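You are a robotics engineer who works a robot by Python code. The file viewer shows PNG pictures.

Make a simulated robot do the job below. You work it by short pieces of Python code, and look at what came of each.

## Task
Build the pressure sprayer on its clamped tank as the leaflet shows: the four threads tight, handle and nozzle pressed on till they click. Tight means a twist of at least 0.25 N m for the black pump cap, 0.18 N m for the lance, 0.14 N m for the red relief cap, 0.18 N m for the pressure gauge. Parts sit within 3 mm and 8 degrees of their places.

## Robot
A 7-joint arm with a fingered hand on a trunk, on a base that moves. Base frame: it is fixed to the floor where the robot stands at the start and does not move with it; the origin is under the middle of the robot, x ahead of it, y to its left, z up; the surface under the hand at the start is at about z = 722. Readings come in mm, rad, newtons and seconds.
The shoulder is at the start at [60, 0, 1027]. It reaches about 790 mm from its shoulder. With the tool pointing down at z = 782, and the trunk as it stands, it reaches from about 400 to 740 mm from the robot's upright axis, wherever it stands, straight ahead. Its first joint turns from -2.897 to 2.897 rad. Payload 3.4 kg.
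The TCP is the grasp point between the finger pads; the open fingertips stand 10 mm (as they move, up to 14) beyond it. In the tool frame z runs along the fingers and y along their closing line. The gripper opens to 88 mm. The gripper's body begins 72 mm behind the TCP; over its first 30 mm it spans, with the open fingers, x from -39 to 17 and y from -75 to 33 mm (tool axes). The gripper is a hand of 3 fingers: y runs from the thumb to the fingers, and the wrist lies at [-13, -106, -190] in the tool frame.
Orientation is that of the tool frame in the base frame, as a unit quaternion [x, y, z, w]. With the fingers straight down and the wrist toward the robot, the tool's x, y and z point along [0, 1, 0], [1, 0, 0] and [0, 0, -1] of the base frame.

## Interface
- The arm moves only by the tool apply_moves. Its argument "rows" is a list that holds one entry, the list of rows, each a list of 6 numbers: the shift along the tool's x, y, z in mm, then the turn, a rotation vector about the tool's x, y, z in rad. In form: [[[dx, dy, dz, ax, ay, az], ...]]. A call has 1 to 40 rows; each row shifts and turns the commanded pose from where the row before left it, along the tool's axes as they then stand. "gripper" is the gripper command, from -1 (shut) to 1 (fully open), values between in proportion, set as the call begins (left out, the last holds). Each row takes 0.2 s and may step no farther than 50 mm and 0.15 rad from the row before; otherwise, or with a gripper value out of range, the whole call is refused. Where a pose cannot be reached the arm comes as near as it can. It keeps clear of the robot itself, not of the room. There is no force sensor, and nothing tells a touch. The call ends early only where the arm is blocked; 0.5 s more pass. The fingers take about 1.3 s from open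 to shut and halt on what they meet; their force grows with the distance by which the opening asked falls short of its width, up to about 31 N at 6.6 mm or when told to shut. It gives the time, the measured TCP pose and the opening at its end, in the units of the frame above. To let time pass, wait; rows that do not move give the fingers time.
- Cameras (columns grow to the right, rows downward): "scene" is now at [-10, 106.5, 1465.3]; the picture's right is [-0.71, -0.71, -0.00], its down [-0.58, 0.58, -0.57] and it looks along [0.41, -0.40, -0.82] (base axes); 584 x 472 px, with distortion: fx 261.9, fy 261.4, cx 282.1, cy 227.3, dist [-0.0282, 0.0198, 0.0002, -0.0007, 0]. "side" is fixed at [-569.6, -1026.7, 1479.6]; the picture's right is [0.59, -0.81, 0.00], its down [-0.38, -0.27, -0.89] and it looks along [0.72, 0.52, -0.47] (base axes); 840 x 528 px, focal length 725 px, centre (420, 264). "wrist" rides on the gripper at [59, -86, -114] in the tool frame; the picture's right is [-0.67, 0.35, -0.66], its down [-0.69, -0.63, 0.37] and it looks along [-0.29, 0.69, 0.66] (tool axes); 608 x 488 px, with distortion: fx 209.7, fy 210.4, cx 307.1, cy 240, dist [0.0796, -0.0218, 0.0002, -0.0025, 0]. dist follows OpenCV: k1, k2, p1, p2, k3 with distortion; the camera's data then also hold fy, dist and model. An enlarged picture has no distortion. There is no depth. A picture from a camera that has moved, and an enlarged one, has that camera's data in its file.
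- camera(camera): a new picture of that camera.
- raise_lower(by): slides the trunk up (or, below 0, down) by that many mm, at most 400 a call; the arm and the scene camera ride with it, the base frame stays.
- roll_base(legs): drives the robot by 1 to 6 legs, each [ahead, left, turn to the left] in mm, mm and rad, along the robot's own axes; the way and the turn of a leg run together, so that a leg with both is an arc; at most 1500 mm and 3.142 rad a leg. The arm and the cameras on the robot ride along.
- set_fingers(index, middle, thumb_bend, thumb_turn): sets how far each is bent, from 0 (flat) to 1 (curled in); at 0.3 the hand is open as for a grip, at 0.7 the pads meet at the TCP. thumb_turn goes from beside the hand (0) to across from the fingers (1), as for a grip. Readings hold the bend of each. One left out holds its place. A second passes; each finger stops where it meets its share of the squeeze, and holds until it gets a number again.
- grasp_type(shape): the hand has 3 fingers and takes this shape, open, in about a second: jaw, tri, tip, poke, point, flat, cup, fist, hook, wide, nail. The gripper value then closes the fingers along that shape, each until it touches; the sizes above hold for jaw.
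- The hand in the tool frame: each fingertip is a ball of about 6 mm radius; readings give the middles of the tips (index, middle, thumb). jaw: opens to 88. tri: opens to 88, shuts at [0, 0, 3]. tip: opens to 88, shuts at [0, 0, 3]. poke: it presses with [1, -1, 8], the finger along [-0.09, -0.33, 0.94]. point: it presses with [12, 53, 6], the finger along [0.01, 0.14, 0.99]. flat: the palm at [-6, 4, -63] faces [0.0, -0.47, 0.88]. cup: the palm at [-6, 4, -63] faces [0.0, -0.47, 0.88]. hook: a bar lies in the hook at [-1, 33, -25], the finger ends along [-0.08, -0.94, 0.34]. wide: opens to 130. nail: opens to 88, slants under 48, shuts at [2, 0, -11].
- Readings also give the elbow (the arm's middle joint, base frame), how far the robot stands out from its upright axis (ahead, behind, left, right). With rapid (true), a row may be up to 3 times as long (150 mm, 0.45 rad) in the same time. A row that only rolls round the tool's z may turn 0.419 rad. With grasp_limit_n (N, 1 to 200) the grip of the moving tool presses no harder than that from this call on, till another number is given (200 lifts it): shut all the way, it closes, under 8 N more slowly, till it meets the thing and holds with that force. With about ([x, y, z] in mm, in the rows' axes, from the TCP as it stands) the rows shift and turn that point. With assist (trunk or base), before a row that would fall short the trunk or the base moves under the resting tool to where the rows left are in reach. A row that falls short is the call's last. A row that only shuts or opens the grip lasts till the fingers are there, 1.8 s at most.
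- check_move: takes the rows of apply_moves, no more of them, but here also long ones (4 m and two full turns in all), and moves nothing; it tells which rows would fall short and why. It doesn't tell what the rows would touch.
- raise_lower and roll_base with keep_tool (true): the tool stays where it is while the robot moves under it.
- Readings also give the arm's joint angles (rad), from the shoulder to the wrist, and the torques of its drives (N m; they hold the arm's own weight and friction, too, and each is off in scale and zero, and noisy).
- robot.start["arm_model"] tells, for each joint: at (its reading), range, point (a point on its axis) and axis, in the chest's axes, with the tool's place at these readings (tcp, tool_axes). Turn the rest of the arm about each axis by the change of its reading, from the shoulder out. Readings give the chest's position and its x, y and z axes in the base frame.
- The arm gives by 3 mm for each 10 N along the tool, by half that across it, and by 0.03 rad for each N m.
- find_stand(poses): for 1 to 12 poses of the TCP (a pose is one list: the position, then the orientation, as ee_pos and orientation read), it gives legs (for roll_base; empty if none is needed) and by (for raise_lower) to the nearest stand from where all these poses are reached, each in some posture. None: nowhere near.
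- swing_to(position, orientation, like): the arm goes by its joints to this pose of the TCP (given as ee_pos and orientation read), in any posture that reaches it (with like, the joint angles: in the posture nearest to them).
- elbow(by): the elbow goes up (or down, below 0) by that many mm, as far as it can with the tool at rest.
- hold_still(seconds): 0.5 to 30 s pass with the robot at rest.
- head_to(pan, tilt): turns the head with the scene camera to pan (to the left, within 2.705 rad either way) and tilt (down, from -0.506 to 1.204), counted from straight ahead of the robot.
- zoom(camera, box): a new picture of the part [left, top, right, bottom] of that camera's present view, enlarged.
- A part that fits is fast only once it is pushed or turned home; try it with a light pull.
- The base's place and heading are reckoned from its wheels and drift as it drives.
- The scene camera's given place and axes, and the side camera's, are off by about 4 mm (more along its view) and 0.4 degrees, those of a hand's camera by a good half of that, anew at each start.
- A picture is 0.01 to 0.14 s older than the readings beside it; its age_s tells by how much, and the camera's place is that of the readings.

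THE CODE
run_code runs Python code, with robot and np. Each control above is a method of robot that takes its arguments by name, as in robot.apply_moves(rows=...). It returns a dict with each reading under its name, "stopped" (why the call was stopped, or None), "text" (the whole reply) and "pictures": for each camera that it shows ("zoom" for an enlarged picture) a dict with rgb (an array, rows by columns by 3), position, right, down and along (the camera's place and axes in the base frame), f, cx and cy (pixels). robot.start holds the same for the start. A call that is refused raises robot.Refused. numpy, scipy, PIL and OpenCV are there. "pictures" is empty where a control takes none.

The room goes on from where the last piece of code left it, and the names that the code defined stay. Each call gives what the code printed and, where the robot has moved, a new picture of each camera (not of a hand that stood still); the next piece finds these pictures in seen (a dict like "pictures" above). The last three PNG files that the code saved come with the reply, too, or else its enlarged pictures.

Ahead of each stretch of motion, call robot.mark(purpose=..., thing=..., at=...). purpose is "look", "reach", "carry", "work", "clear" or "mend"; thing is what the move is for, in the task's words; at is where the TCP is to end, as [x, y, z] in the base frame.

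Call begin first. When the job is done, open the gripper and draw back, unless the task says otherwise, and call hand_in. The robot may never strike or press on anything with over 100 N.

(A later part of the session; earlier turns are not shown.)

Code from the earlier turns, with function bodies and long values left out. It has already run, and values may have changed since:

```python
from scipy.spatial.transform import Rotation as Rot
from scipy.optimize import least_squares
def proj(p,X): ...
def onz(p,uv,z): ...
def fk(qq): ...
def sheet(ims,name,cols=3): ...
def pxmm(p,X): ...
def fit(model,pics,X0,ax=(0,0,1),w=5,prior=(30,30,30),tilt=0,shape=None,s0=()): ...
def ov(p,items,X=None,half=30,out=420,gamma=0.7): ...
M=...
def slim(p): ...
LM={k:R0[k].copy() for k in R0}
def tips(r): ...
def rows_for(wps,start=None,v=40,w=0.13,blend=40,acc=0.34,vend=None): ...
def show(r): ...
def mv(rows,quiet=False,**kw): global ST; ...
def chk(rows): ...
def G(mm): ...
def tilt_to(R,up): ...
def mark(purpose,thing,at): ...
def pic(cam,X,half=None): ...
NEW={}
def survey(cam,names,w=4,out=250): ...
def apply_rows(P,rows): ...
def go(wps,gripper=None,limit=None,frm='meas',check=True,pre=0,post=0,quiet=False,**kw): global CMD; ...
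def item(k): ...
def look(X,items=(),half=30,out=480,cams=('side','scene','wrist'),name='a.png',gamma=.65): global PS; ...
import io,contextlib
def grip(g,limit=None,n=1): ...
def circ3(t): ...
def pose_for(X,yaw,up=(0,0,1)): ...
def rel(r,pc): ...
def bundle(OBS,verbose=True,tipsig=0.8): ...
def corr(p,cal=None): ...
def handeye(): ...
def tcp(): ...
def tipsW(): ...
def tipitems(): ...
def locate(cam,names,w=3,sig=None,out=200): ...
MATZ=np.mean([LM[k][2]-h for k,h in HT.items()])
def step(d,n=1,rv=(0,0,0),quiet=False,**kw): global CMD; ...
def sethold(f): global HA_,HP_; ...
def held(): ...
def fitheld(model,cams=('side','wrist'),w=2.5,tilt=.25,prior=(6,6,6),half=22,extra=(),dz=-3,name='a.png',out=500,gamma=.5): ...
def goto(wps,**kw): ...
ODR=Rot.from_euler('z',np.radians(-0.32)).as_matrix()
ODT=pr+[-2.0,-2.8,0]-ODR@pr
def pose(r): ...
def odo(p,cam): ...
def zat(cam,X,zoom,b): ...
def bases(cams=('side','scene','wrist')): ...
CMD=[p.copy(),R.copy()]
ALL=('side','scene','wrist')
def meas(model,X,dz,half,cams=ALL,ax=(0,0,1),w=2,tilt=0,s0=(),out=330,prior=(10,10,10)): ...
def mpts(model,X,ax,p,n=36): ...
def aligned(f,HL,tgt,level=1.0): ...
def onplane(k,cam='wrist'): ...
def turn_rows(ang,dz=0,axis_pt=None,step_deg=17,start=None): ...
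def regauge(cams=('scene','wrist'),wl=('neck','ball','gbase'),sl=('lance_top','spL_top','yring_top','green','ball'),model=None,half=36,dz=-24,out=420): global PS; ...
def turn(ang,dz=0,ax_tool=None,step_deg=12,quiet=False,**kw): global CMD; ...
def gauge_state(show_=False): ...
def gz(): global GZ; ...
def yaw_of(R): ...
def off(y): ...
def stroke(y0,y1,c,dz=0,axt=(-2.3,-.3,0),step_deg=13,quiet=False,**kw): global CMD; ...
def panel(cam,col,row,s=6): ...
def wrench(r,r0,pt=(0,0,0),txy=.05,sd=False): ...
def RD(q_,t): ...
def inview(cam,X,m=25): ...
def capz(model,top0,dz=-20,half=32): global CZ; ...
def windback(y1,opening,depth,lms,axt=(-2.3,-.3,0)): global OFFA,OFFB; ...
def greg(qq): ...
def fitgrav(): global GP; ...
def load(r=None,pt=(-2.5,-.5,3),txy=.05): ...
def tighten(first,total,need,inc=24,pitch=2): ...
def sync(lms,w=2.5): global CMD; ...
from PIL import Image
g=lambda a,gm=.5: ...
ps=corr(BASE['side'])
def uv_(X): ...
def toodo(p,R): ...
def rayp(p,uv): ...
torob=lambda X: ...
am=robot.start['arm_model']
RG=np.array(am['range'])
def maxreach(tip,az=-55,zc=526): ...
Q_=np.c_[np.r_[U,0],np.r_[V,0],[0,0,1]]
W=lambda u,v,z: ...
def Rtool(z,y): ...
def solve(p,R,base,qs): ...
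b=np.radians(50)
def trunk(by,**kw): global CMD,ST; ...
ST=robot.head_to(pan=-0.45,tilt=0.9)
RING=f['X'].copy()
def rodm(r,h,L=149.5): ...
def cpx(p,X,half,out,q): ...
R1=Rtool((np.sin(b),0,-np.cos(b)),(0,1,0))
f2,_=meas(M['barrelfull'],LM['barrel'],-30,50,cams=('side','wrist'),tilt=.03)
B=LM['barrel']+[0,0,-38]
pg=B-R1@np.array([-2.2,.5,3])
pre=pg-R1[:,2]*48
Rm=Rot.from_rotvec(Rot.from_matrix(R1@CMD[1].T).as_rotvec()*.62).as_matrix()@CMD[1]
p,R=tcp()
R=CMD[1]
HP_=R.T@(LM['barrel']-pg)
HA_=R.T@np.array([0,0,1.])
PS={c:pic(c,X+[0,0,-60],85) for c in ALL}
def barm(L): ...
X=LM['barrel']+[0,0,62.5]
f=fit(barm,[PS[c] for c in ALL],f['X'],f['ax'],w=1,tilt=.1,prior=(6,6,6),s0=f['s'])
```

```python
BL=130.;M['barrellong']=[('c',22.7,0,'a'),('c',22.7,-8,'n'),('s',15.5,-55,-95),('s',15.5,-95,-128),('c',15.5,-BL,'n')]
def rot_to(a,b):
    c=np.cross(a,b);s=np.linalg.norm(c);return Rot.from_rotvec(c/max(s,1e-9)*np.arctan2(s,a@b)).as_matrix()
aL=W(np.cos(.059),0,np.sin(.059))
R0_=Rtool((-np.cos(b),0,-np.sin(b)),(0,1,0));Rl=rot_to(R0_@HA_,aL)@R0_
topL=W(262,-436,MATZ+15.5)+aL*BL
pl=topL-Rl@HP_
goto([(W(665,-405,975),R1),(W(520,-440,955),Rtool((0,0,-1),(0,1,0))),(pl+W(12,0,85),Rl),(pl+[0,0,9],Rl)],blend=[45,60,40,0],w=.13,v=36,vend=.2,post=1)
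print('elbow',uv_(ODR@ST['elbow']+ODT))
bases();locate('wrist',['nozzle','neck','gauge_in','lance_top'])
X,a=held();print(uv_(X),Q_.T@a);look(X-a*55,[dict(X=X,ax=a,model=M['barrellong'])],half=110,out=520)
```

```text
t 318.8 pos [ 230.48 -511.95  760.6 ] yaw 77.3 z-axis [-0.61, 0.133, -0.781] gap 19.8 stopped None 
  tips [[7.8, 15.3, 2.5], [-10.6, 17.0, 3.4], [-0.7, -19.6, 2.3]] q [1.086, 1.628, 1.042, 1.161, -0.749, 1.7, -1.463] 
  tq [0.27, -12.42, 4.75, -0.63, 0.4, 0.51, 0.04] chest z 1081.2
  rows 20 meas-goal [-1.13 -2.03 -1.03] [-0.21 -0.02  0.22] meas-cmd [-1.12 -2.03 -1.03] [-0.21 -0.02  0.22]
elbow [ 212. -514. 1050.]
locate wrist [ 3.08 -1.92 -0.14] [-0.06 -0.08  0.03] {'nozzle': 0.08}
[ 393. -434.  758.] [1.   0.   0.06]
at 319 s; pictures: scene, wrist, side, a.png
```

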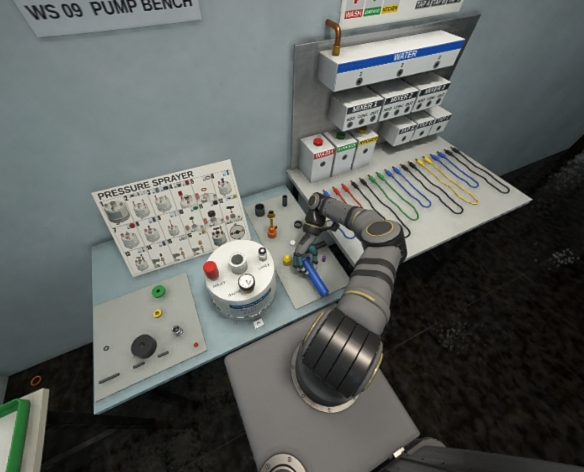

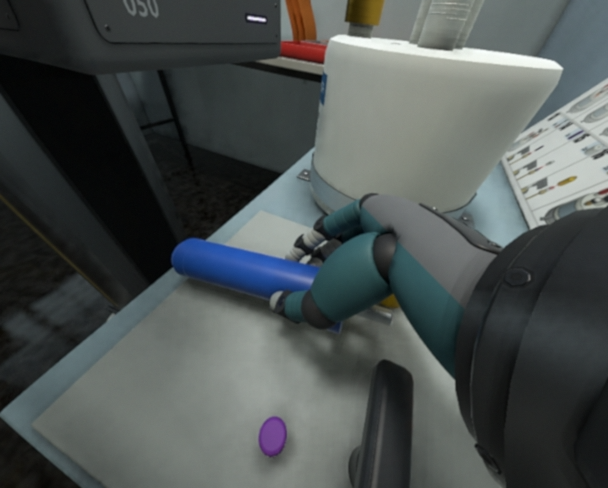

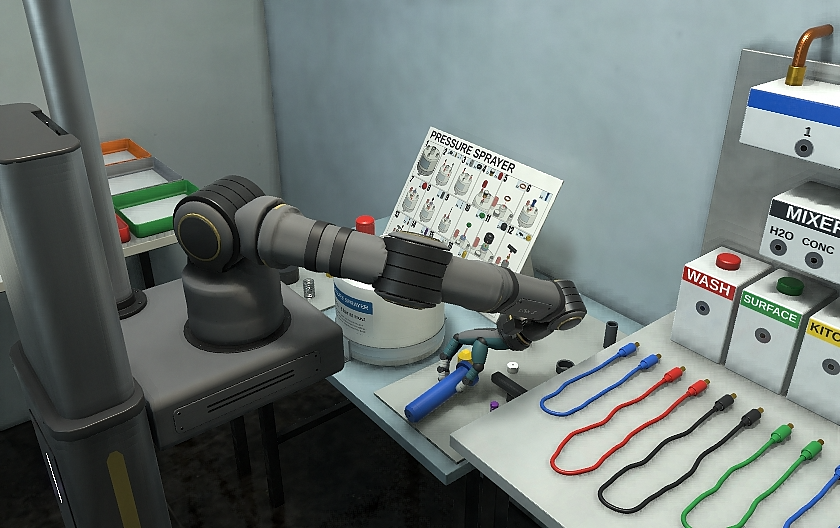

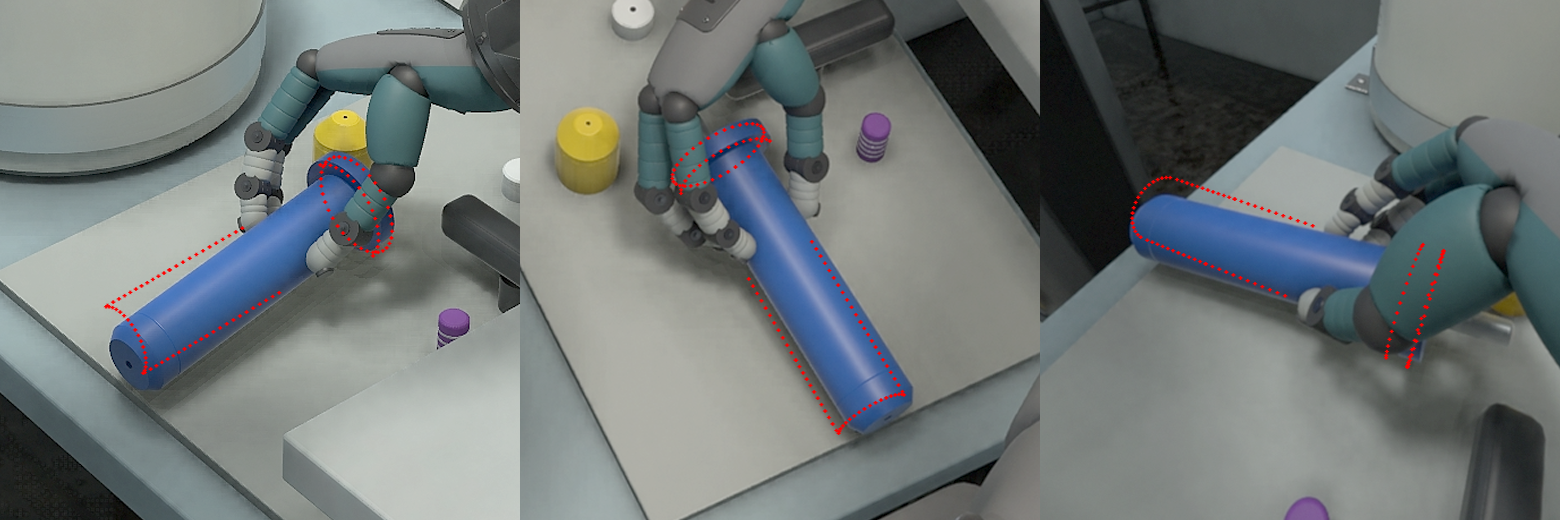

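```python
BL=133.5
M['barrellong']={'side':[('s',15.5,-55,-90),('s',15.5,-90,-127),('c',11.5,-BL,'a')],'scene':[('s',15.5,-55,-90),('s',15.5,-90,-127),('c',22.7,-8,(-60,60))],'wrist':[('s',15.5,-55,-90),('s',15.5,-90,-127)]}
def fitax(model,pics,X,a,w=4,prior=(6,6,6),tilt=.15):
    """fit for a part whose axis is not upright: work in a frame turned so that it is"""
    Qr=rot_to(a/np.linalg.norm(a),np.array([0,0,1.]));pp=[]
    for p in pics:
        p=dict(p)
        for k in('position','right','down','along'):p[k]=Qr@p[k]
        pp.append(p)
    f=fit(model,pp,Qr@X,(0,0,1),w=w,tilt=tilt,prior=prior);f=fit(model,pp,f['X'],f['ax'],w=1,tilt=tilt,prior=prior)
    f['X']=Qr.T@f['X'];f['ax']=Qr.T@f['ax'];return f
def ovd(p,f,*a):return ov(p,dict(f,model=f['model'][p['cam']] if isinstance(f['model'],dict) else f['model']),*a)
a2=a+W(0,.035,.04);f=fitax(M['barrellong'],[PS[c] for c in('side','scene')],X+W(0,0,1.5),a2/np.linalg.norm(a2),w=5)
print(uv_(f['X']),(Q_.T@f['ax']).round(3).tolist(),f['inl']);sethold(f)
gap_b=(f['X']-f['ax']*129)[2]-15.5-MATZ;gap_f=(f['X']-f['ax']*8)[2]-22.7-MATZ;print('gaps',gap_b,gap_f)
sheet([ovd(PS[c],f,X-a*55,110,450) for c in ALL],'a.png')
```

```text
[ 393. -433.  762.] [0.989, 0.06, 0.132] 0.8819444444444444
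in hand [-29.07  -1.83 -22.15] [-0.693, 0.023, -0.721] inl 0.88
gaps 2.890270436445121 11.658512039492393
at 319 s; pictures: a.png
```

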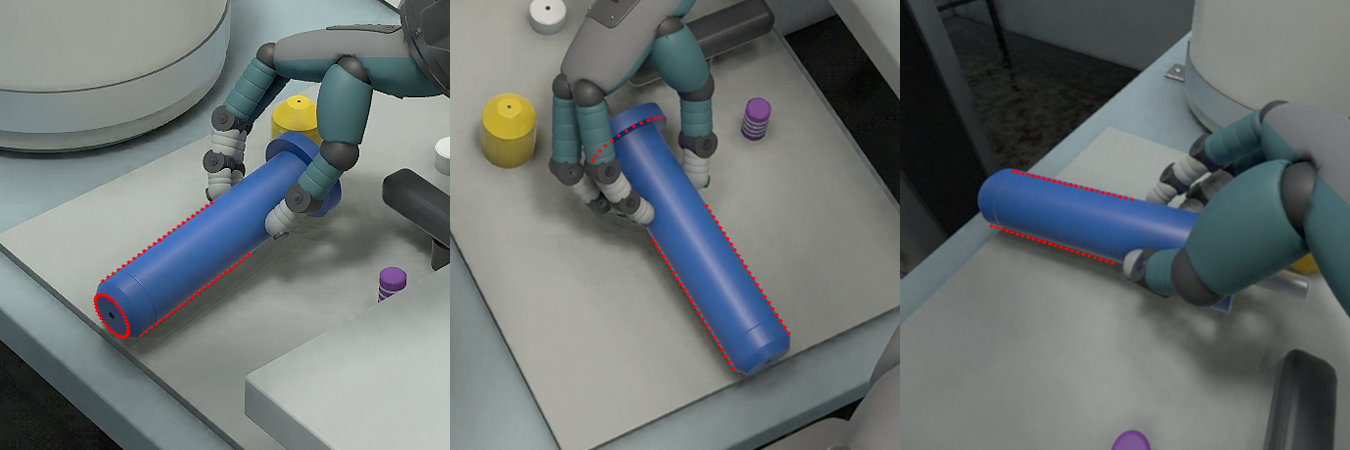

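```python
ah=f['ax'].copy();ah[2]=0;ah/=np.linalg.norm(ah);aL=ah*np.cos(.06)+[0,0,np.sin(.06)];Qc=rot_to(f['ax'],aL)
p,R=tcp();Xn=np.r_[f['X'][:2],MATZ+22.7+.5-.6]
go([(CMD[0]-p+Xn+Qc@(p-f['X']),Qc@CMD[1])],frm='cmd',v=4,w=.03,post=1,quiet=True);print(load())
grip(G(40),n=2)
bases(('side','scene'));PS={c:pic(c,X-a*55,110) for c in('side','scene')}
f=fitax(M['barrellong'],[PS[c] for c in('side','scene')],Xn,aL,w=4);print(uv_(f['X']),(Q_.T@f['ax']).round(3).tolist(),f['inl'])
sheet([ovd(PS[c],f,X-a*55,110,450) for c in PS],'a.png')
```

```text
[-0.66  0.16  0.07 -0.01 -0.01 -0.09]
t 321.6 pos [ 230.98 -512.05  753.  ] yaw 77.1 z-axis [-0.662, 0.147, -0.735] gap 38.8 stopped None 
  tips [[5.2, 25.7, 4.0], [-9.7, 26.4, 2.7], [0.5, -27.2, 3.2]] q [1.014, 1.676, 1.014, 1.044, -0.74, 1.756, -1.464] 
  tq [0.1, -12.74, 4.43, -0.77, 0.39, 0.51, 0.04] chest z 1081.2
[ 392. -429.  748.] [0.998, 0.031, 0.057] 0.7916666666666666
at 322 s; pictures: scene, wrist, side, a.png
```

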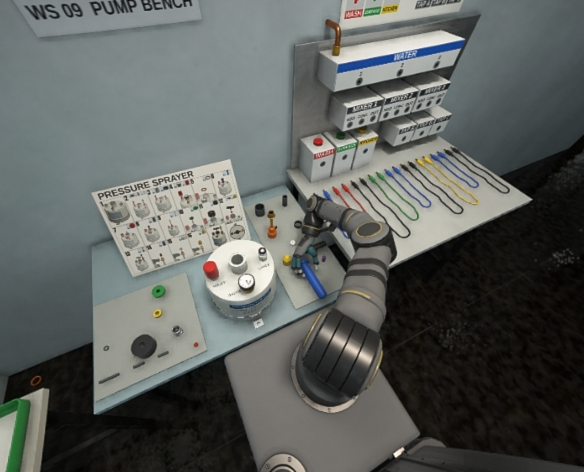

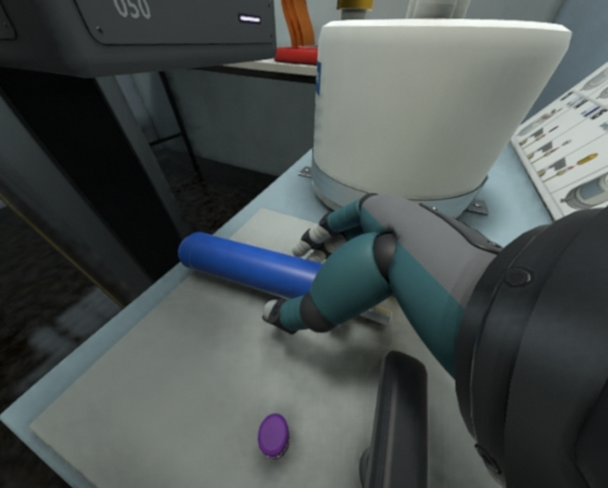

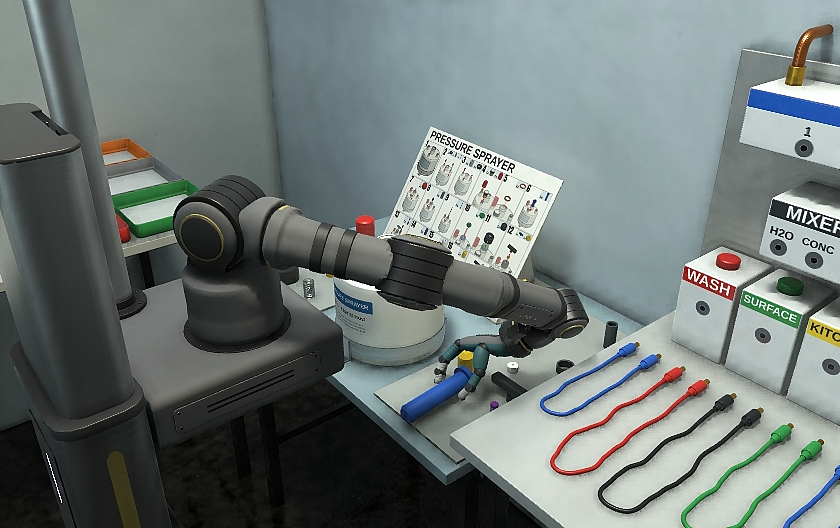

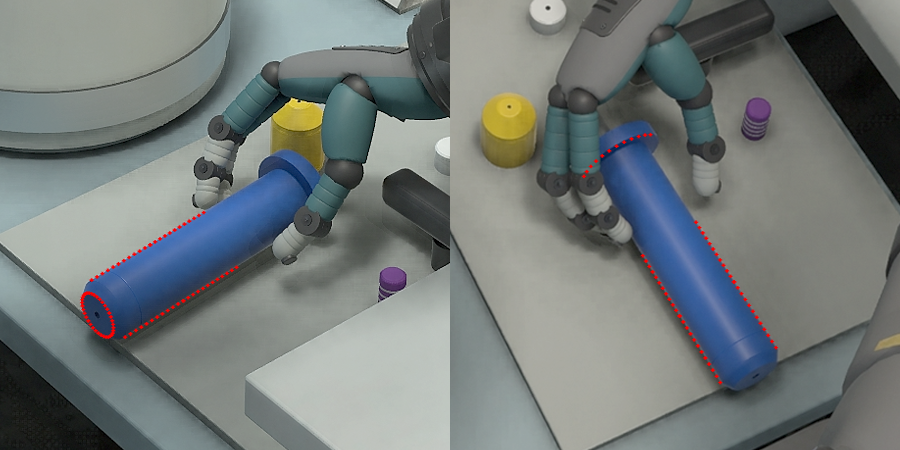

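```python
LIE=dict(f)
go([(CMD[0]+W(0,2,10),CMD[1]),(CMD[0]+W(-6,3,75),CMD[1])],frm='cmd',gripper=G(46),v=16,blend=[5,0],acc=.25,quiet=True)
bases();PS={c:pic(c,X-a*55,110) for c in ALL}
f=fitax(M['barrellong'],[PS[c] for c in('side','scene')],LIE['X'],LIE['ax'],w=6);print(uv_(f['X']),(Q_.T@f['ax']).round(3).tolist(),f['inl'])
sheet([ovd(PS[c],f,X-a*55,110,450) for c in PS],'a.png')
```

```text
[ 392. -429.  748.] [0.998, 0.033, 0.054] 0.8680555555555556
at 324 s; pictures: scene, wrist, side, a.png
```

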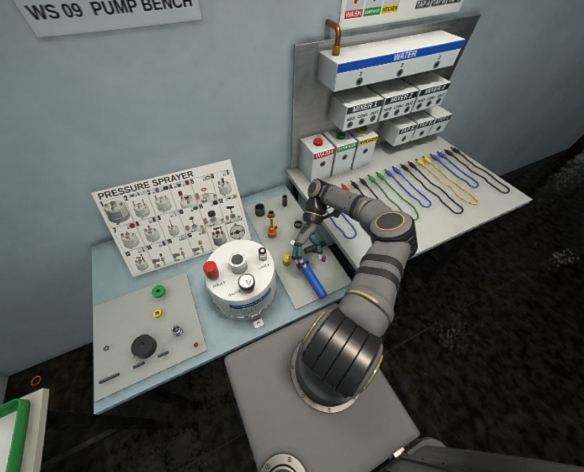

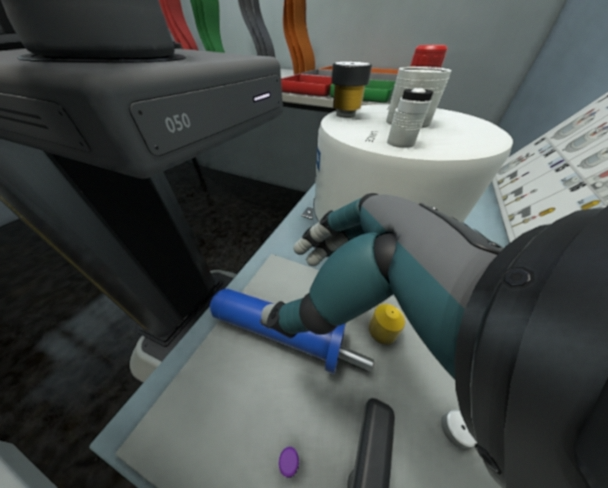

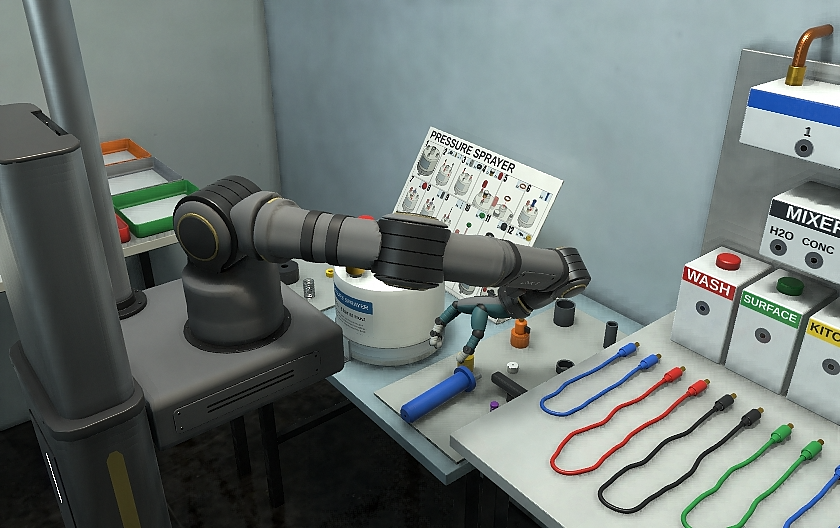

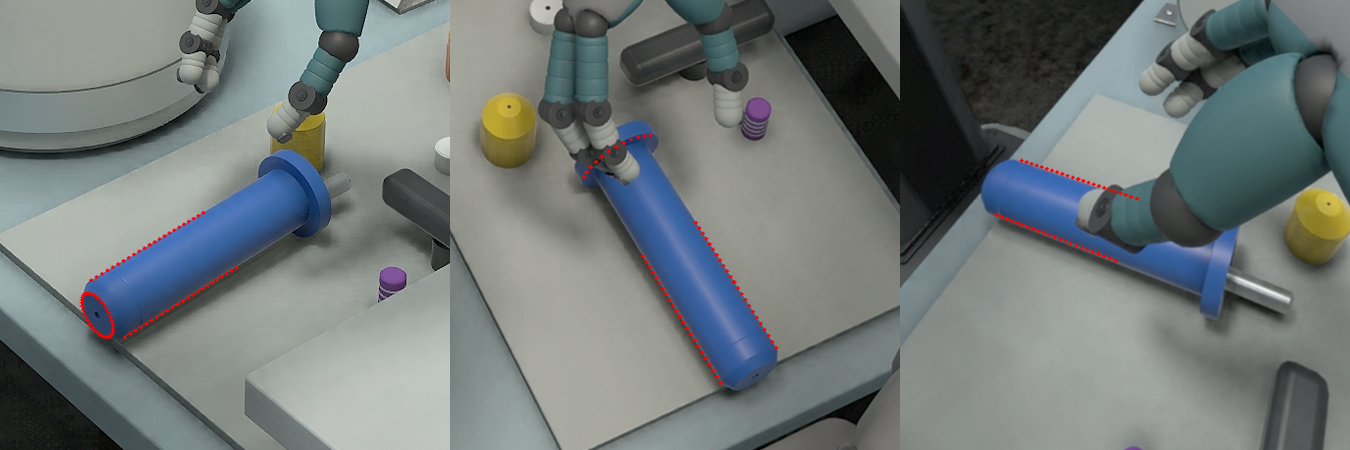

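```python
LIE=dict(f)
def chest(r=None):
    r=r or ST;A=np.array(r['chest axes'],float);return ODR@np.array(r['chest position'],float)+ODT,ODR@A
def where():
    c,A=chest();h=np.degrees(np.arctan2(*(Q_.T@A[:,0])[1::-1]));return np.r_[(Q_.T@c)[:2],h,c[2]]
def drive(*goals,**kw):
    """goals: (u,v,heading deg) in table axes"""
    global ST,CMD
    c0,A0=chest();u,v,h,_=where();legs=[]
    for gu,gv,gh in goals:
        d=np.array([gu-u,gv-v]);th=np.radians(gh-h);d=Rot.from_euler('z',-h,degrees=True).as_matrix()[:2,:2]@d
        if abs(th)>1e-3:   # an arc: way and turn run together
            S=np.array([[np.sin(th),-(1-np.cos(th))],[1-np.cos(th),np.sin(th)]])/th;d=np.linalg.solve(S,d)
        legs.append([float(d[0]),float(d[1]),float(th)]);u,v,h=gu,gv,gh
    ST=robot.roll_base(legs=legs,**kw);show(ST);c1,A1=chest();Qd=A1@A0.T
    CMD=[c1+Qd@(CMD[0]-c0),Qd@CMD[1]];print('base',where(),'stands out',ST['stands out'])
def reloc(names,w=10):
    """mend the wheel reckoning from the head camera's view of known parts"""
    global ODR,ODT,CMD
    for ww in (w,3):
        bases(('scene',));nm=[k for k in names if inview('scene',LM[k])]
        with contextlib.redirect_stdout(io.StringIO()):L=survey('scene',nm,w=ww,out=200)
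        c=chest()[0]*[1,1,0]
        def res(x):
            Rz=Rot.from_euler('z',x[2]).as_matrix();r=[]
            for k in nm:
                _,p,uv=NEW[k,'scene'];r.append((proj(p,Rz.T@(LM[k]-c-np.r_[x[:2],0])+c)[0]-uv)/pxmm(p,LM[k])/.4)
            return np.concatenate(r)
        x=least_squares(res,np.zeros(3),loss='cauchy',x_scale=[1,1,.002]).x;r=res(x)*.4;Rz=Rot.from_euler('z',x[2]).as_matrix();t=c+np.r_[x[:2],0]-Rz@c
        ODR=Rz@ODR;ODT=Rz@ODT+t;CMD=[Rz@CMD[0]+t,Rz@CMD[1]]
        print('reloc',x[:2],np.degrees(x[2]).round(2),{k:round(float(np.hypot(*r[2*i:2*i+2])),1) for i,k in enumerate(nm)})
    bases();print('base',where());return L
print(where(),np.round(chest()[1],3).tolist())
drive((-270,-296,0))
SL=['green','yring_top','cap_top','spL_top','ball','red_in','neck','gauge_in','lance_top']
L=reloc(SL)
ah=LIE['ax'].copy();ah[2]=0;ah/=np.linalg.norm(ah);s_=np.radians(6)
zt=ah*np.cos(s_)-[0,0,np.sin(s_)];yt=np.cross([0,0,1],ah);R2=np.c_[np.cross(yt,zt),yt,zt]
E=LIE['X']-LIE['ax']*(BL-13);pg=E-R2@np.array([-2.2,.5,3]);pre=pg-ah*42+[0,0,4]
Rm=Rot.from_rotvec(Rot.from_matrix(R2@CMD[1].T).as_rotvec()*.6).as_matrix()@CMD[1]
go([(pre-ah*70+[0,0,35],Rm),(pre-ah*25+[0,0,5],R2),(pre,R2)],frm='cmd',gripper=G(46),blend=[30,12,0],w=.145,post=1)
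print('elbow',uv_(ODR@ST['elbow']+ODT));sync(['lance_top','nozzle','disc','neck','gauge_in'])
p,R=tcp();print('grip point in tool',R.T@(E-p));look(E,[dict(LIE,model=M['barrellong']['side'])]+tipitems(),half=70,out=480)
```

```text
[   5.07 -298.69   29.4  1081.1 ] [[0.968, -0.25, 0.0], [0.25, 0.968, 0.0], [-0.0, 0.0, 1.0]]
t 325.6 pos [-108.47 -430.66  826.  ] yaw 48.3 z-axis [-0.511, 0.452, -0.732] gap 45.0 stopped None 
  tips [[4.9, 27.6, 4.6], [-10.2, 29.6, 2.8], [0.3, -29.1, 3.4]] q [1.124, 1.511, 1.096, 1.265, -0.665, 1.801, -1.344] 
  tq [0.5, -12.74, 5.26, -0.7, 0.43, 0.41, 0.08] chest z 1079.8
base [-231.32 -161.26   58.25 1079.8 ] stands out [543.0, 267.0, 281.0, 303.0]
reloc [-2.11  1.36] -0.45 {'green': 0.0, 'yring_top': 0.1, 'cap_top': 0.1, 'spL_top': 0.1, 'ball': 0.1, 'red_in': 0.1, 'neck': 0.2, 'gauge_in': 0.2, 'lance_top': 0.2}
reloc [-0.01 -0.16] 0.01 {'green': 0.1, 'yring_top': 0.1, 'cap_top': 0.0, 'spL_top': 0.1, 'ball': 0.1, 'red_in': 0.1, 'neck': 0.1, 'gauge_in': 0.1, 'lance_top': 0.1}
base [-233.68 -160.65   57.81 1079.8 ]
NOT MOVED would fall short: row 15, 16, 17 (row 15: joint 2, 7 at its end (1 is at the shoulder); short by 9.0 mm and 0.14 rad; another posture of the arm reaches the last pose; with assist the robot looks for a place from which the rows are in reach)
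fingertips at the last pose, as now bent (base frame): [[-357.0, -614.0, 739.0], [-356.0, -614.0, 754.0], [-410.0, -633.0, 744.0]]
Traceback (most recent call last):
  File "code134", line 41, in <module>
    go([(pre-ah*70+[0,0,35],Rm),(pre-ah*25+[0,0,5],R2),(pre,R2)],frm='cmd',gripper=G(46),blend=[30,12,0],w=.145,post=1)
    ~~^^^^^^^^^^^^^^^^^^^^^^^^^^^^^^^^^^^^^^^^^^^^^^^^^^^^^^^^^^^^^^^^^^^^^^^^^^^^^^^^^^^^^^^^^^^^^^^^^^^^^^^^^^^^^^^^^
  File "code20", line 13, in go
    if not t.startswith('every row is in reach'):print('NOT MOVED',t);raise RuntimeError('reach')
                                                                      ^^^^^^^^^^^^^^^^^^^^^^^^^^^
RuntimeError: reach
at 326 s; pictures: scene, wrist, side, 1260_zoom.png, 1261_zoom.png, 1262_zoom.png
```

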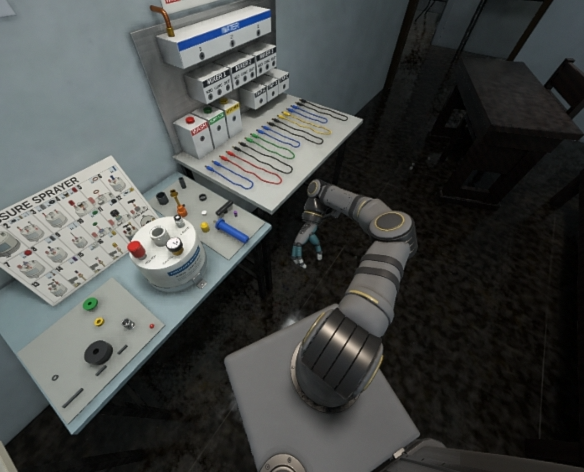

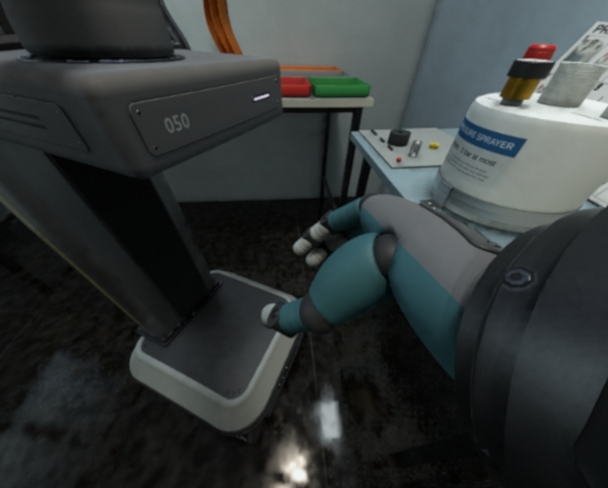

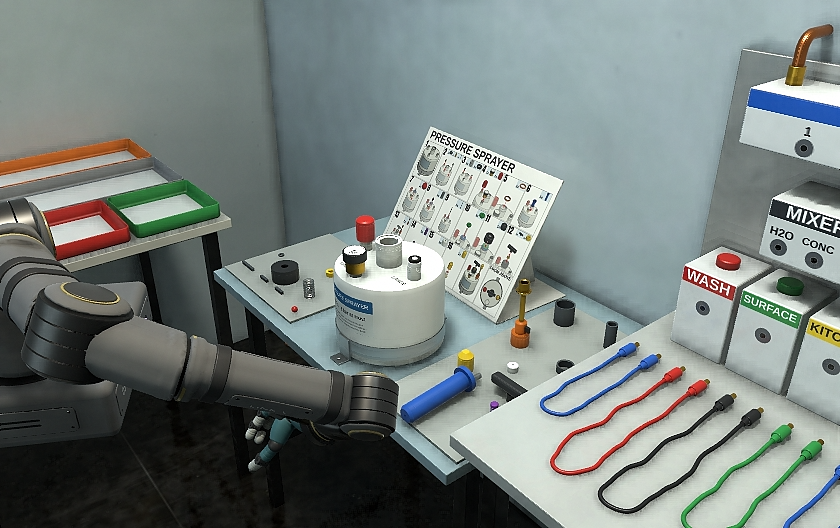

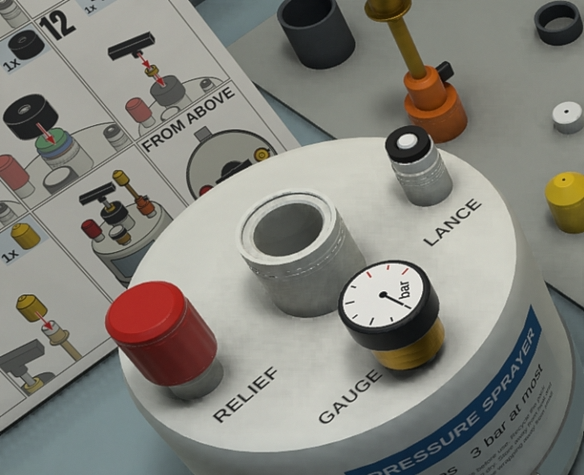

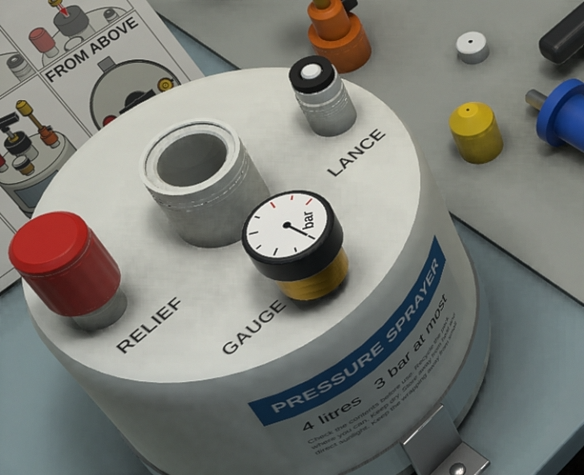

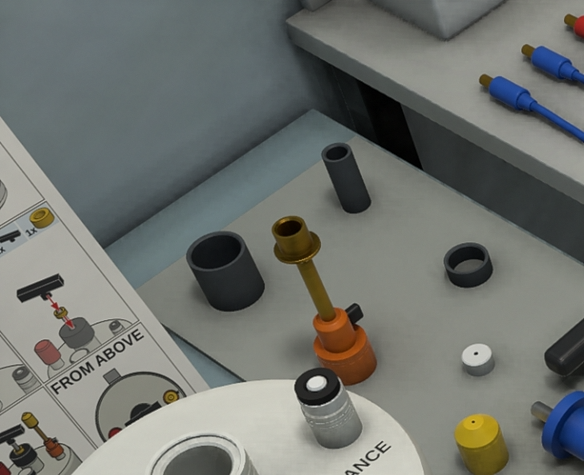

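```python
def chest(r=None):
    r=r or ST;A=np.array(r['chest axes'],float).T;return ODR@np.array(r['chest position'],float)+ODT,ODR@A
CMD=[x.copy() for x in pose(ST)];print(where(),uv_(CMD[0]),'wrist',uv_(CMD[0]+CMD[1]@[-13,-106,-190]))
def armpts(q,base):
    u,v,h,zc=base;Rc=Q_@Rot.from_euler('z',h,degrees=True).as_matrix();c=W(u,v,zc);p,R,P,A=fk(q)
    return np.array([Q_.T@(c+Rc@x) for x in (P[1],P[3],P[5],p)]),Q_.T@Rc@R
print(armpts(ST['joint angles'],where())[0].round())
for zc in(1080,950,880):
    base=np.r_[where()[:3],zc];q=ST['joint angles'];p0=CMD[0]+[0,0,zc-1080]
    Rm=Rot.from_rotvec(Rot.from_matrix(R2@CMD[1].T).as_rotvec()*.6).as_matrix()@CMD[1]
    for p,R in[((p0+pre)/2,Rm),(pre,R2),(pg,R2)]:
        q,ok,P=solve(p,R,base,q);print(zc,ok,q.round(2),np.round(P).tolist())
Image.fromarray(g(seen['wrist']['rgb'],.6)).save('a.png')
```

```text
[-233.68 -160.65  -29.53 1079.8 ] [   1. -445.  826.] wrist [  77. -603.  956.]
[[-181. -191. 1080.]
 [-168. -453. 1080.]
 [  76. -604.  957.]
 [   1. -447.  826.]]
1080 True [ 1.57  1.83  1.32  1.69 -0.86  1.13 -2.25] [[-274.0, -425.0, 1006.0], [1.0, -553.0, 932.0]]
1080 False [ 1.42  1.83  1.08  2.02 -1.37  0.16 -2.25] [[-240.0, -433.0, 999.0], [51.0, -400.0, 891.0]]
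1080 False [ 1.29  1.83  1.13  1.91 -1.31  0.16 -2.25] [[-207.0, -439.0, 1000.0], [84.0, -404.0, 892.0]]
950 True [ 1.59  1.72  1.43  1.79 -0.79  1.16 -2.14] [[-283.0, -428.0, 907.0], [1.0, -553.0, 867.0]]
950 False [ 1.5   1.72  1.34  2.16 -1.22  0.28 -2.14] [[-260.0, -437.0, 904.0], [49.0, -413.0, 862.0]]
950 False [ 1.36  1.72  1.34  2.05 -1.22  0.24 -2.14] [[-226.0, -445.0, 904.0], [81.0, -414.0, 855.0]]
880 True [ 1.6   1.66  1.49  1.81 -0.74  1.19 -2.09] [[-286.0, -430.0, 854.0], [1.0, -553.0, 832.0]]
880 False [ 1.48  1.89  1.62  1.81 -0.65  0.9  -2.69] [[-250.0, -431.0, 800.0], [46.0, -528.0, 826.0]]
880 False [ 1.33  1.89  1.64  1.69 -0.67  0.86 -2.69] [[-214.0, -439.0, 801.0], [86.0, -525.0, 822.0]]
at 326 s; pictures: a.png
```

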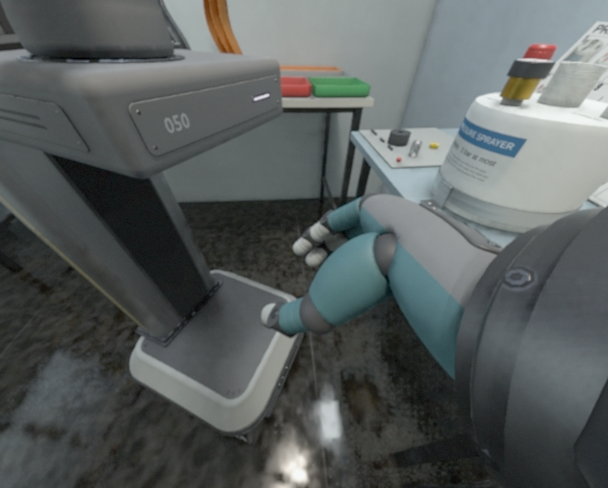

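```python
BOX={'ltop':([-1500,288,786],[326,965,811]),'lrail':([283,345,740],[320,950,790]),'leg1':([283,343,0],[320,380,790]),'leg2':([283,915,0],[320,953,790]),'brace':([287,360,226],[316,935,260]),
 'wtop':([236,-558,695],[790,240,727]),'wleg':([294,183,0],[332,221,700]),'ntop':([233,-1400,775],[790,-564,810]),'wallL':([-2000,980,0],[900,1100,2000]),'wallB':([820,-2000,0],[900,1100,2000]),'floor':([-2000,-2000,-50],[2000,2000,0])}
def clear(q,base,L=0,who=False):
    P,R=armpts(q,base);S,E_,Wr,T=P;cam=T+R@[59,-86,-114];segs=[('upper',S,E_,50),('elbow',E_,E_,60),('fore',E_,Wr,43),('wrist',Wr,Wr,50),('hand',Wr,T+R@[-6,0,-75],38),('fing',T+R@[-2,30,-60],T+R@[-2,24,0],16),('thumb',T+R@[0,-45,-60],T+R@[0,-24,0],14),('cam',cam,cam,24)]
    if L:segs+=[('barrel',T,T+R@[0,0,122],23),('rod',T+R@[0,0,122],T+R@[0,0,L-25],6)]
    best=(1e9,)
    for n,a,b_,r in segs:
        X=a+np.outer(np.linspace(0,1,14),b_-a)
        for k,(lo,hi) in BOX.items():
            if k=='floor' and n=='rod':continue
            d=np.linalg.norm(np.maximum(0,np.maximum(lo-X,X-hi)),axis=1).min()-r
            if d<best[0]:best=(round(d),n,k)
    return best
def ik2(p,R,base,q0,tip=(0,0,0),elb=None,wr=300,reg=2):
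    """p,R in world; returns q, errors"""
    pt=Q_.T@p;Rt=Q_.T@R;lo,hi=RG[:,0]+.02,RG[:,1]-.02
    def res(q):
        P,Rr=armpts(q,base);r=[P[3]+Rr@tip-pt,Rot.from_matrix(Rr@Rt.T).as_rotvec()*wr,(q-q0)*reg]
        if elb is not None:r.append([(P[1][2]-elb)*.03])
        return np.concatenate(r)
    o=least_squares(res,np.clip(q0,lo+1e-4,hi-1e-4),bounds=(lo,hi));r=res(o.x);return o.x,np.linalg.norm(r[:3]),np.degrees(np.linalg.norm(r[3:6])/wr)
R2b=np.c_[-R2[:,0],-R2[:,1],R2[:,2]];q0=np.array(ST['joint angles'])
for zc in(1080,930):
  base=np.r_[where()[:3],zc]
  for nm,Rr,sg in(('xdown',R2,0),('xup',R2b,1)):
    for qs in([1.1,1.5,1.1,1.4,-1,.8,-2.8+3.1*sg],[.7,1.2,0,1.3,0,-.8,3-3.1*sg],[.7,1.2,0,1.3,3,.8,3.1*sg-.2]):
        q,e,er=ik2(pg,Rr,base,np.array(qs),reg=.5);print(zc,nm,q.round(2),round(e,1),round(er,1),armpts(q,base)[0][1:3].round().tolist(),clear(q,base))
```

```text
1080 xdown [-0.58 -0.78  1.83  0.84 -2.28  1.99 -2.98] 31.4 8.0 [[-150.0, -311.0, 849.0], [80.0, -521.0, 820.0]] (26, 'thumb', 'wtop')
1080 xdown [-1.79  0.07 -1.52  1.81  2.84 -1.99  2.98] 425.5 21.0 [[38.0, -297.0, 981.0], [-233.0, -442.0, 924.0]] (262, 'elbow', 'wtop')
1080 xdown [-0.72  0.09  0.4   0.46  2.77 -0.52 -0.78] 0.0 0.0 [[-113.0, -424.0, 981.0], [85.0, -546.0, 772.0]] (-2, 'fing', 'wtop')
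1080 xup [-0.31 -0.33  0.51  1.14 -1.91 -0.23  0.36] 0.0 0.0 [[-197.0, -375.0, 894.0], [75.0, -334.0, 747.0]] (-6, 'fing', 'wtop')
1080 xup [-0.83  0.17  0.19  1.14 -1.44 -0.67  0.78] 0.0 0.0 [[-91.0, -423.0, 996.0], [75.0, -334.0, 747.0]] (-6, 'fing', 'wtop')
1080 xup [ 1.85 -0.99 -0.71  1.17  0.74  0.7   2.98] 3.1 1.0 [[-185.0, -173.0, 818.0], [75.0, -335.0, 753.0]] (-3, 'fing', 'wtop')
930 xdown [-0.34 -0.32  1.34  0.99 -1.71  1.76 -2.98] 0.0 0.0 [[-189.0, -395.0, 766.0], [85.0, -546.0, 772.0]] (-2, 'fing', 'wtop')
930 xdown [-1.82  0.18 -1.65  1.99  2.73 -1.99  2.98] 377.4 16.1 [[51.0, -295.0, 864.0], [-233.0, -422.0, 834.0]] (170, 'elbow', 'wtop')
930 xdown [-0.49  0.48  0.55  0.99  2.79 -0.33 -0.62] 0.0 0.0 [[-166.0, -453.0, 934.0], [85.0, -546.0, 772.0]] (-2, 'fing', 'wtop')
930 xup [-0.34  0.13  0.62  1.62 -1.39 -0.43  0.16] 0.0 0.0 [[-202.0, -439.0, 847.0], [75.0, -334.0, 747.0]] (-6, 'fing', 'wtop')
930 xup [-0.58  0.5   0.46  1.62 -1.24 -0.61  0.52] 0.0 0.0 [[-144.0, -451.0, 936.0], [75.0, -334.0, 747.0]] (-6, 'fing', 'wtop')
930 xup [-0.16 -0.2   0.7   1.62  1.69  1.54  2.98] 0.0 0.0 [[-230.0, -396.0, 774.0], [75.0, -334.0, 746.0]] (-6, 'fing', 'wtop')
at 326 s; pictures: none, as the robot has not moved
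```

```python
q0=np.array(am['at'])
import dis,types
used=set()
def gl(co):
    for i in dis.get_instructions(co):
        if i.opname=='LOAD_GLOBAL':used.add(i.argval)
    for c_ in co.co_consts:
        if isinstance(c_,types.CodeType):gl(c_)
for k_,v_ in list(globals().items()):
    if isinstance(v_,types.FunctionType) and v_.__code__.co_filename.startswith('code'):gl(v_.__code__)
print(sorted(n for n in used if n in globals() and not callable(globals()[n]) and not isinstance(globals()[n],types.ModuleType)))
print(armpts(ST['joint angles'],where())[0].round())
for zc in(1080,930):
  base=np.r_[where()[:3],zc]
  for nm,Rr,sg in(('xdown',R2,0),('xup',R2b,1)):
    for qs in([1.1,1.5,1.1,1.4,-1,.8,-2.8+3.1*sg],[.7,1.2,0,1.3,0,-.8,3-3.1*sg],[.7,1.2,0,1.3,3,.8,3.1*sg-.2]):
        q,e,er=ik2(pg,Rr,base,np.array(qs),reg=.5);print(zc,nm,q.round(2),round(e,1),round(er,1),armpts(q,base)[0][1:3].round().tolist(),clear(q,base))
```

```text
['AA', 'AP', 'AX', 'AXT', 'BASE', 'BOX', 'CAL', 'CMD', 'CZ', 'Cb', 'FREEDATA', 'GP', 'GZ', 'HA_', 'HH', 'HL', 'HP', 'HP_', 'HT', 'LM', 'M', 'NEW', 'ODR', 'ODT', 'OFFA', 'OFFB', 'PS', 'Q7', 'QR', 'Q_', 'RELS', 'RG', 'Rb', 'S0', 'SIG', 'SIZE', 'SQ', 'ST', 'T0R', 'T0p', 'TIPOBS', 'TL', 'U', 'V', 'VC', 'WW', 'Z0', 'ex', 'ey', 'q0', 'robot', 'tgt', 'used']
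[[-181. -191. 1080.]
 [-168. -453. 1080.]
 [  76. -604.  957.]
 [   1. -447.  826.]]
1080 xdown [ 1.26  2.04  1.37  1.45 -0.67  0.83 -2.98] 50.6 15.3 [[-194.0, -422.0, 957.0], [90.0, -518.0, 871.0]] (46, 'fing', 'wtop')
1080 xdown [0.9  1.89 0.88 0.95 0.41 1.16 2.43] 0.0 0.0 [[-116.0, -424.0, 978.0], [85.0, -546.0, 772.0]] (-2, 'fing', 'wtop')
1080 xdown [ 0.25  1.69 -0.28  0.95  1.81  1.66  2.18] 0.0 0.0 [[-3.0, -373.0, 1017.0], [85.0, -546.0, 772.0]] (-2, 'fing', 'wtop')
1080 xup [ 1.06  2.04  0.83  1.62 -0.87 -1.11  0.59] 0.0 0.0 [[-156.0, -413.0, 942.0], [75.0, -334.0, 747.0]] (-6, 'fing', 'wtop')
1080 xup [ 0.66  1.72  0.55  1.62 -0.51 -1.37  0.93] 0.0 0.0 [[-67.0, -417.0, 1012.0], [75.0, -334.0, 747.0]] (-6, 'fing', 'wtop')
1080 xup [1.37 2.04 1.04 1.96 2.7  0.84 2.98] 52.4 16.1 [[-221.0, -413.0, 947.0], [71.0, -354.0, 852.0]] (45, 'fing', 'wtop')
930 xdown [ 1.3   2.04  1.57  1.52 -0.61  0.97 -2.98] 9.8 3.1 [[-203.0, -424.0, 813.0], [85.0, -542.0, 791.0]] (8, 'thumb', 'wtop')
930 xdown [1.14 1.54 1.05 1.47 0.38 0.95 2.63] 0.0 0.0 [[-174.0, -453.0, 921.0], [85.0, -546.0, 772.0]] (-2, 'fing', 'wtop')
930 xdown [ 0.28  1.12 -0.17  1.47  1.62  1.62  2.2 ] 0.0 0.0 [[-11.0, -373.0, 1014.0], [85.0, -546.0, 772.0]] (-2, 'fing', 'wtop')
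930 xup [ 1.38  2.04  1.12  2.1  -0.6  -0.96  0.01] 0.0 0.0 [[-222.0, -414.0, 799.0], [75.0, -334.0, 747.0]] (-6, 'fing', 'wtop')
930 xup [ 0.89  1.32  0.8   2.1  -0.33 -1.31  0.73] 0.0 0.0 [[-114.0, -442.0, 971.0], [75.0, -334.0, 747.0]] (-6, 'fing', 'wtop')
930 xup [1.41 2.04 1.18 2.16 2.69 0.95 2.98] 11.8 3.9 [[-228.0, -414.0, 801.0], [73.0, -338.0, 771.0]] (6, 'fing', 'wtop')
at 326 s; pictures: none, as the robot has not moved
```

```python
al=np.radians(13);dT=np.array([np.sin(al),0,np.cos(al)])
def rakeR(az,slope,roll,d=None):
    """barrel direction az/slope (deg, table axes); roll 0: tool y down, 90: y to the right of the barrel (x up)"""
    d=dT if d is None else d
    A_,S_=np.radians([az,slope]);z=np.array([np.cos(A_)*np.cos(S_),np.sin(A_)*np.cos(S_),-np.sin(S_)]);rt=np.array([np.sin(A_),-np.cos(A_),0]);dn=np.cross(z,rt)
    y=dn*np.cos(np.radians(roll))+rt*np.sin(np.radians(roll));Rw=np.c_[np.cross(y,z),y,z]
    yt=np.array([0,1.,0])-d*d[1];yt/=np.linalg.norm(yt);Rt=np.c_[np.cross(yt,d),yt,d];return Q_@Rw@Rt.T
print(np.round(Q_.T@rakeR(0,0,90),2).tolist())
base=(44,302,90,526)
for roll in(0,45,90,135,180):
  for sl in(20,27,34,41,48,55):
    best=None
    for az in(28,35,42):
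      for qs in([.96,1.9,.3,.6,-.3,-.4,.5+np.radians(roll-90)*-1],[.96,1.9,.3,.6,-.3,-.4,.5+np.radians(roll-90)]):
        q,e,er=ik2(RING*[1,1,0]+[0,0,4],rakeR(az,sl,roll),base,np.array(qs),tip=dT*240+[-2,0,0],reg=.5)
        if e<1 and er<.5:
            c_=clear(q,base,240)
            if best is None or q[3]>best[1][3]:best=(az,q,c_)
    if best:print(roll,sl,best[0],best[1].round(2),best[2])
```

```text
[[0.22, 0.0, 0.97], [-0.0, -1.0, 0.0], [0.97, -0.0, -0.22]]
0 20 28 [0.97 1.72 0.12 0.68 0.15 0.17 2.87] (22, 'barrel', 'floor')
0 27 28 [0.96 1.73 0.11 0.48 0.08 0.48 2.98] (36, 'barrel', 'floor')
45 20 42 [ 1.26  1.88  0.89  0.69  1.02 -0.57  0.28] (5, 'barrel', 'floor')
45 27 42 [ 0.82  1.73 -0.32  0.54 -0.12  0.43  2.69] (20, 'barrel', 'floor')
90 20 42 [ 0.88  2.04  0.28  0.34  1.02 -0.74  0.33] (-43, 'fore', 'brace')
90 27 42 [ 1.08  1.95  0.87  0.54  0.62 -0.87 -0.  ] (-4, 'fore', 'brace')
90 34 42 [ 1.01  1.94  1.06  0.37  0.75 -0.86 -0.37] (27, 'fore', 'brace')
135 34 42 [ 1.06  1.97  0.7   0.53  0.2  -0.93 -0.27] (-21, 'fore', 'brace')
135 41 42 [ 1.07  1.87  0.73  0.57  0.38 -0.85 -0.51] (16, 'fore', 'brace')
180 41 42 [ 1.18  1.88  0.51  0.66 -0.36 -0.83 -0.42] (10, 'fore', 'brace')
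180 48 42 [ 1.2   1.78  0.58  0.68 -0.27 -0.63 -0.56] (33, 'elbow', 'leg1')
180 55 42 [ 1.12  1.78  0.6   0.48 -0.06 -0.36 -0.75] (52, 'elbow', 'leg1')
at 326 s; pictures: none, as the robot has not moved
```

```python
s_=np.radians(10);zt=ah*np.cos(s_)-[0,0,np.sin(s_)];yt=-np.cross([0,0,1],ah);R2=np.c_[np.cross(yt,zt),yt,zt]
pg=E-R2@np.array([-2.2,.5,3]);pre=pg-ah*62+[0,0,14]
base=np.r_[where()[:3],930];qa=np.array(ST['joint angles'])
qb,e,er=ik2(pre,R2,base,np.array([.89,1.32,.8,2.1,-.33,-1.31,.73]),reg=.5);print(qb.round(2),e,er)
cl=[clear(qa+(qb-qa)*t,base) for t in np.linspace(0,1,13)];print(cl);print([armpts(qa+(qb-qa)*t,base)[0][3].round().tolist() for t in np.linspace(0,1,7)])
def swing(p,R,like):
    global ST,CMD
    o=toodo(p,R);ST=robot.swing_to(position=o[:3],orientation=o[3:],like=[float(x) for x in like]);CMD=[np.array(p,float),R];show(ST);print(' meas-cmd',pose(ST)[0]-p,'elbow',uv_(ODR@ST['elbow']+ODT))
if min(cl)[0]>18:
    trunk(-150);swing(pre,R2,qb)
    sync(['lance_top','nozzle','disc','filter'])
    p,R=tcp();print('grip point in tool',R.T@(E-p));look(E,[dict(LIE,model=M['barrellong']['side'])]+tipitems(),half=80,out=480)
```

```text
[ 1.07  1.14  0.78  2.35 -0.34 -1.3   0.74] 0.0004943478307695292 4.902757186377465e-05
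[(107, 'wrist', 'ntop'), (98, 'wrist', 'ntop'), (83, 'hand', 'wtop'), (54, 'hand', 'wtop'), (30, 'hand', 'wtop'), (11, 'hand', 'wtop'), (-3, 'hand', 'wtop'), (-10, 'hand', 'wtop'), (-16, 'fing', 'wtop'), (-16, 'fing', 'wtop'), (-16, 'fing', 'wtop'), (-16, 'fing', 'wtop'), (24, 'fing', 'wtop')]
[[1.0, -447.0, 676.0], [78.0, -417.0, 637.0], [151.0, -395.0, 620.0], [211.0, -385.0, 626.0], [246.0, -391.0, 655.0], [246.0, -411.0, 700.0], [207.0, -435.0, 758.0]]
at 326 s; pictures: none, as the robot has not moved
```

```python
BOX['tank']=([280,-325,720],[495,-118,942]);BOX['lying']=([258,-455,720],[425,-405,772])
pre=pg-ah*85+[0,0,14];base=where()
qb,e,er=ik2(pre+[0,0,150],R2,base,np.array([1.0,1.2,.8,2.3,-.33,-1.31,.73]),reg=.5);print(qb.round(2),e,er)
cl=[clear(qa+(qb-qa)*t,base) for t in np.linspace(0,1,13)];print(cl);print([armpts(qa+(qb-qa)*t,base)[0][3].round().tolist() for t in np.linspace(0,1,7)])
if min(cl)[0]>25:
    swing(pre+[0,0,150],R2,qb);trunk(-150)
    sync(['lance_top','nozzle','disc','filter'])
    p,R=tcp();print('grip point in tool',R.T@(E-p));look(E,[dict(LIE,model=M['barrellong']['side'])]+tipitems(),half=100,out=480)
```

```text
[ 1.12  1.11  0.75  2.41 -0.4  -1.31  0.77] 0.0002872384999180309 3.154022845983215e-05
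[(164, 'hand', 'ntop'), (144, 'hand', 'ntop'), (125, 'hand', 'lying'), (94, 'fing', 'lying'), (64, 'fing', 'wtop'), (38, 'fing', 'wtop'), (24, 'fing', 'lying'), (8, 'fing', 'lying'), (14, 'fing', 'lying'), (35, 'fing', 'lying'), (62, 'fing', 'lying'), (93, 'thumb', 'tank'), (116, 'thumb', 'tank')]
[[1.0, -447.0, 826.0], [72.0, -419.0, 785.0], [140.0, -398.0, 766.0], [196.0, -389.0, 771.0], [227.0, -395.0, 799.0], [225.0, -414.0, 846.0], [184.0, -436.0, 908.0]]
at 326 s; pictures: none, as the robot has not moved
```

```python
pre=pg-ah*100+[0,0,14]
for up in(200,230,260):
    qb,e,er=ik2(pre+[0,0,up],R2,base,np.array([1.0,1.0,.8,2.3,-.33,-1.31,.73]),reg=.5)
    cl=[clear(qa+(qb-qa)*t,base) for t in np.linspace(0,1,25)];print(up,qb.round(2),e,min(cl))
    if min(cl)[0]>38 and e<1:break
if min(cl)[0]>38 and e<1:
    swing(pre+[0,0,up],R2,qb);trunk(-up)
    sync(['lance_top','nozzle','disc','filter'])
    p,R=tcp();print('grip point in tool',R.T@(E-p));look(E,[dict(LIE,model=M['barrellong']['side'])]+tipitems(),half=110,out=480)
```

```text
200 [ 1.12  0.78  0.78  2.55 -0.29 -1.27  0.96] 0.7098829256611763 (36, 'fing', 'lying')
230 [-0.22  0.47 -0.44  2.55 -0.1  -1.29  1.68] 11.15933384989946 (53, 'fing', 'wtop')
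260 [-0.48  0.39 -0.72  2.55 -0.14 -1.17  1.76] 18.66416556130355 (71, 'fing', 'wtop')
at 326 s; pictures: none, as the robot has not moved
```

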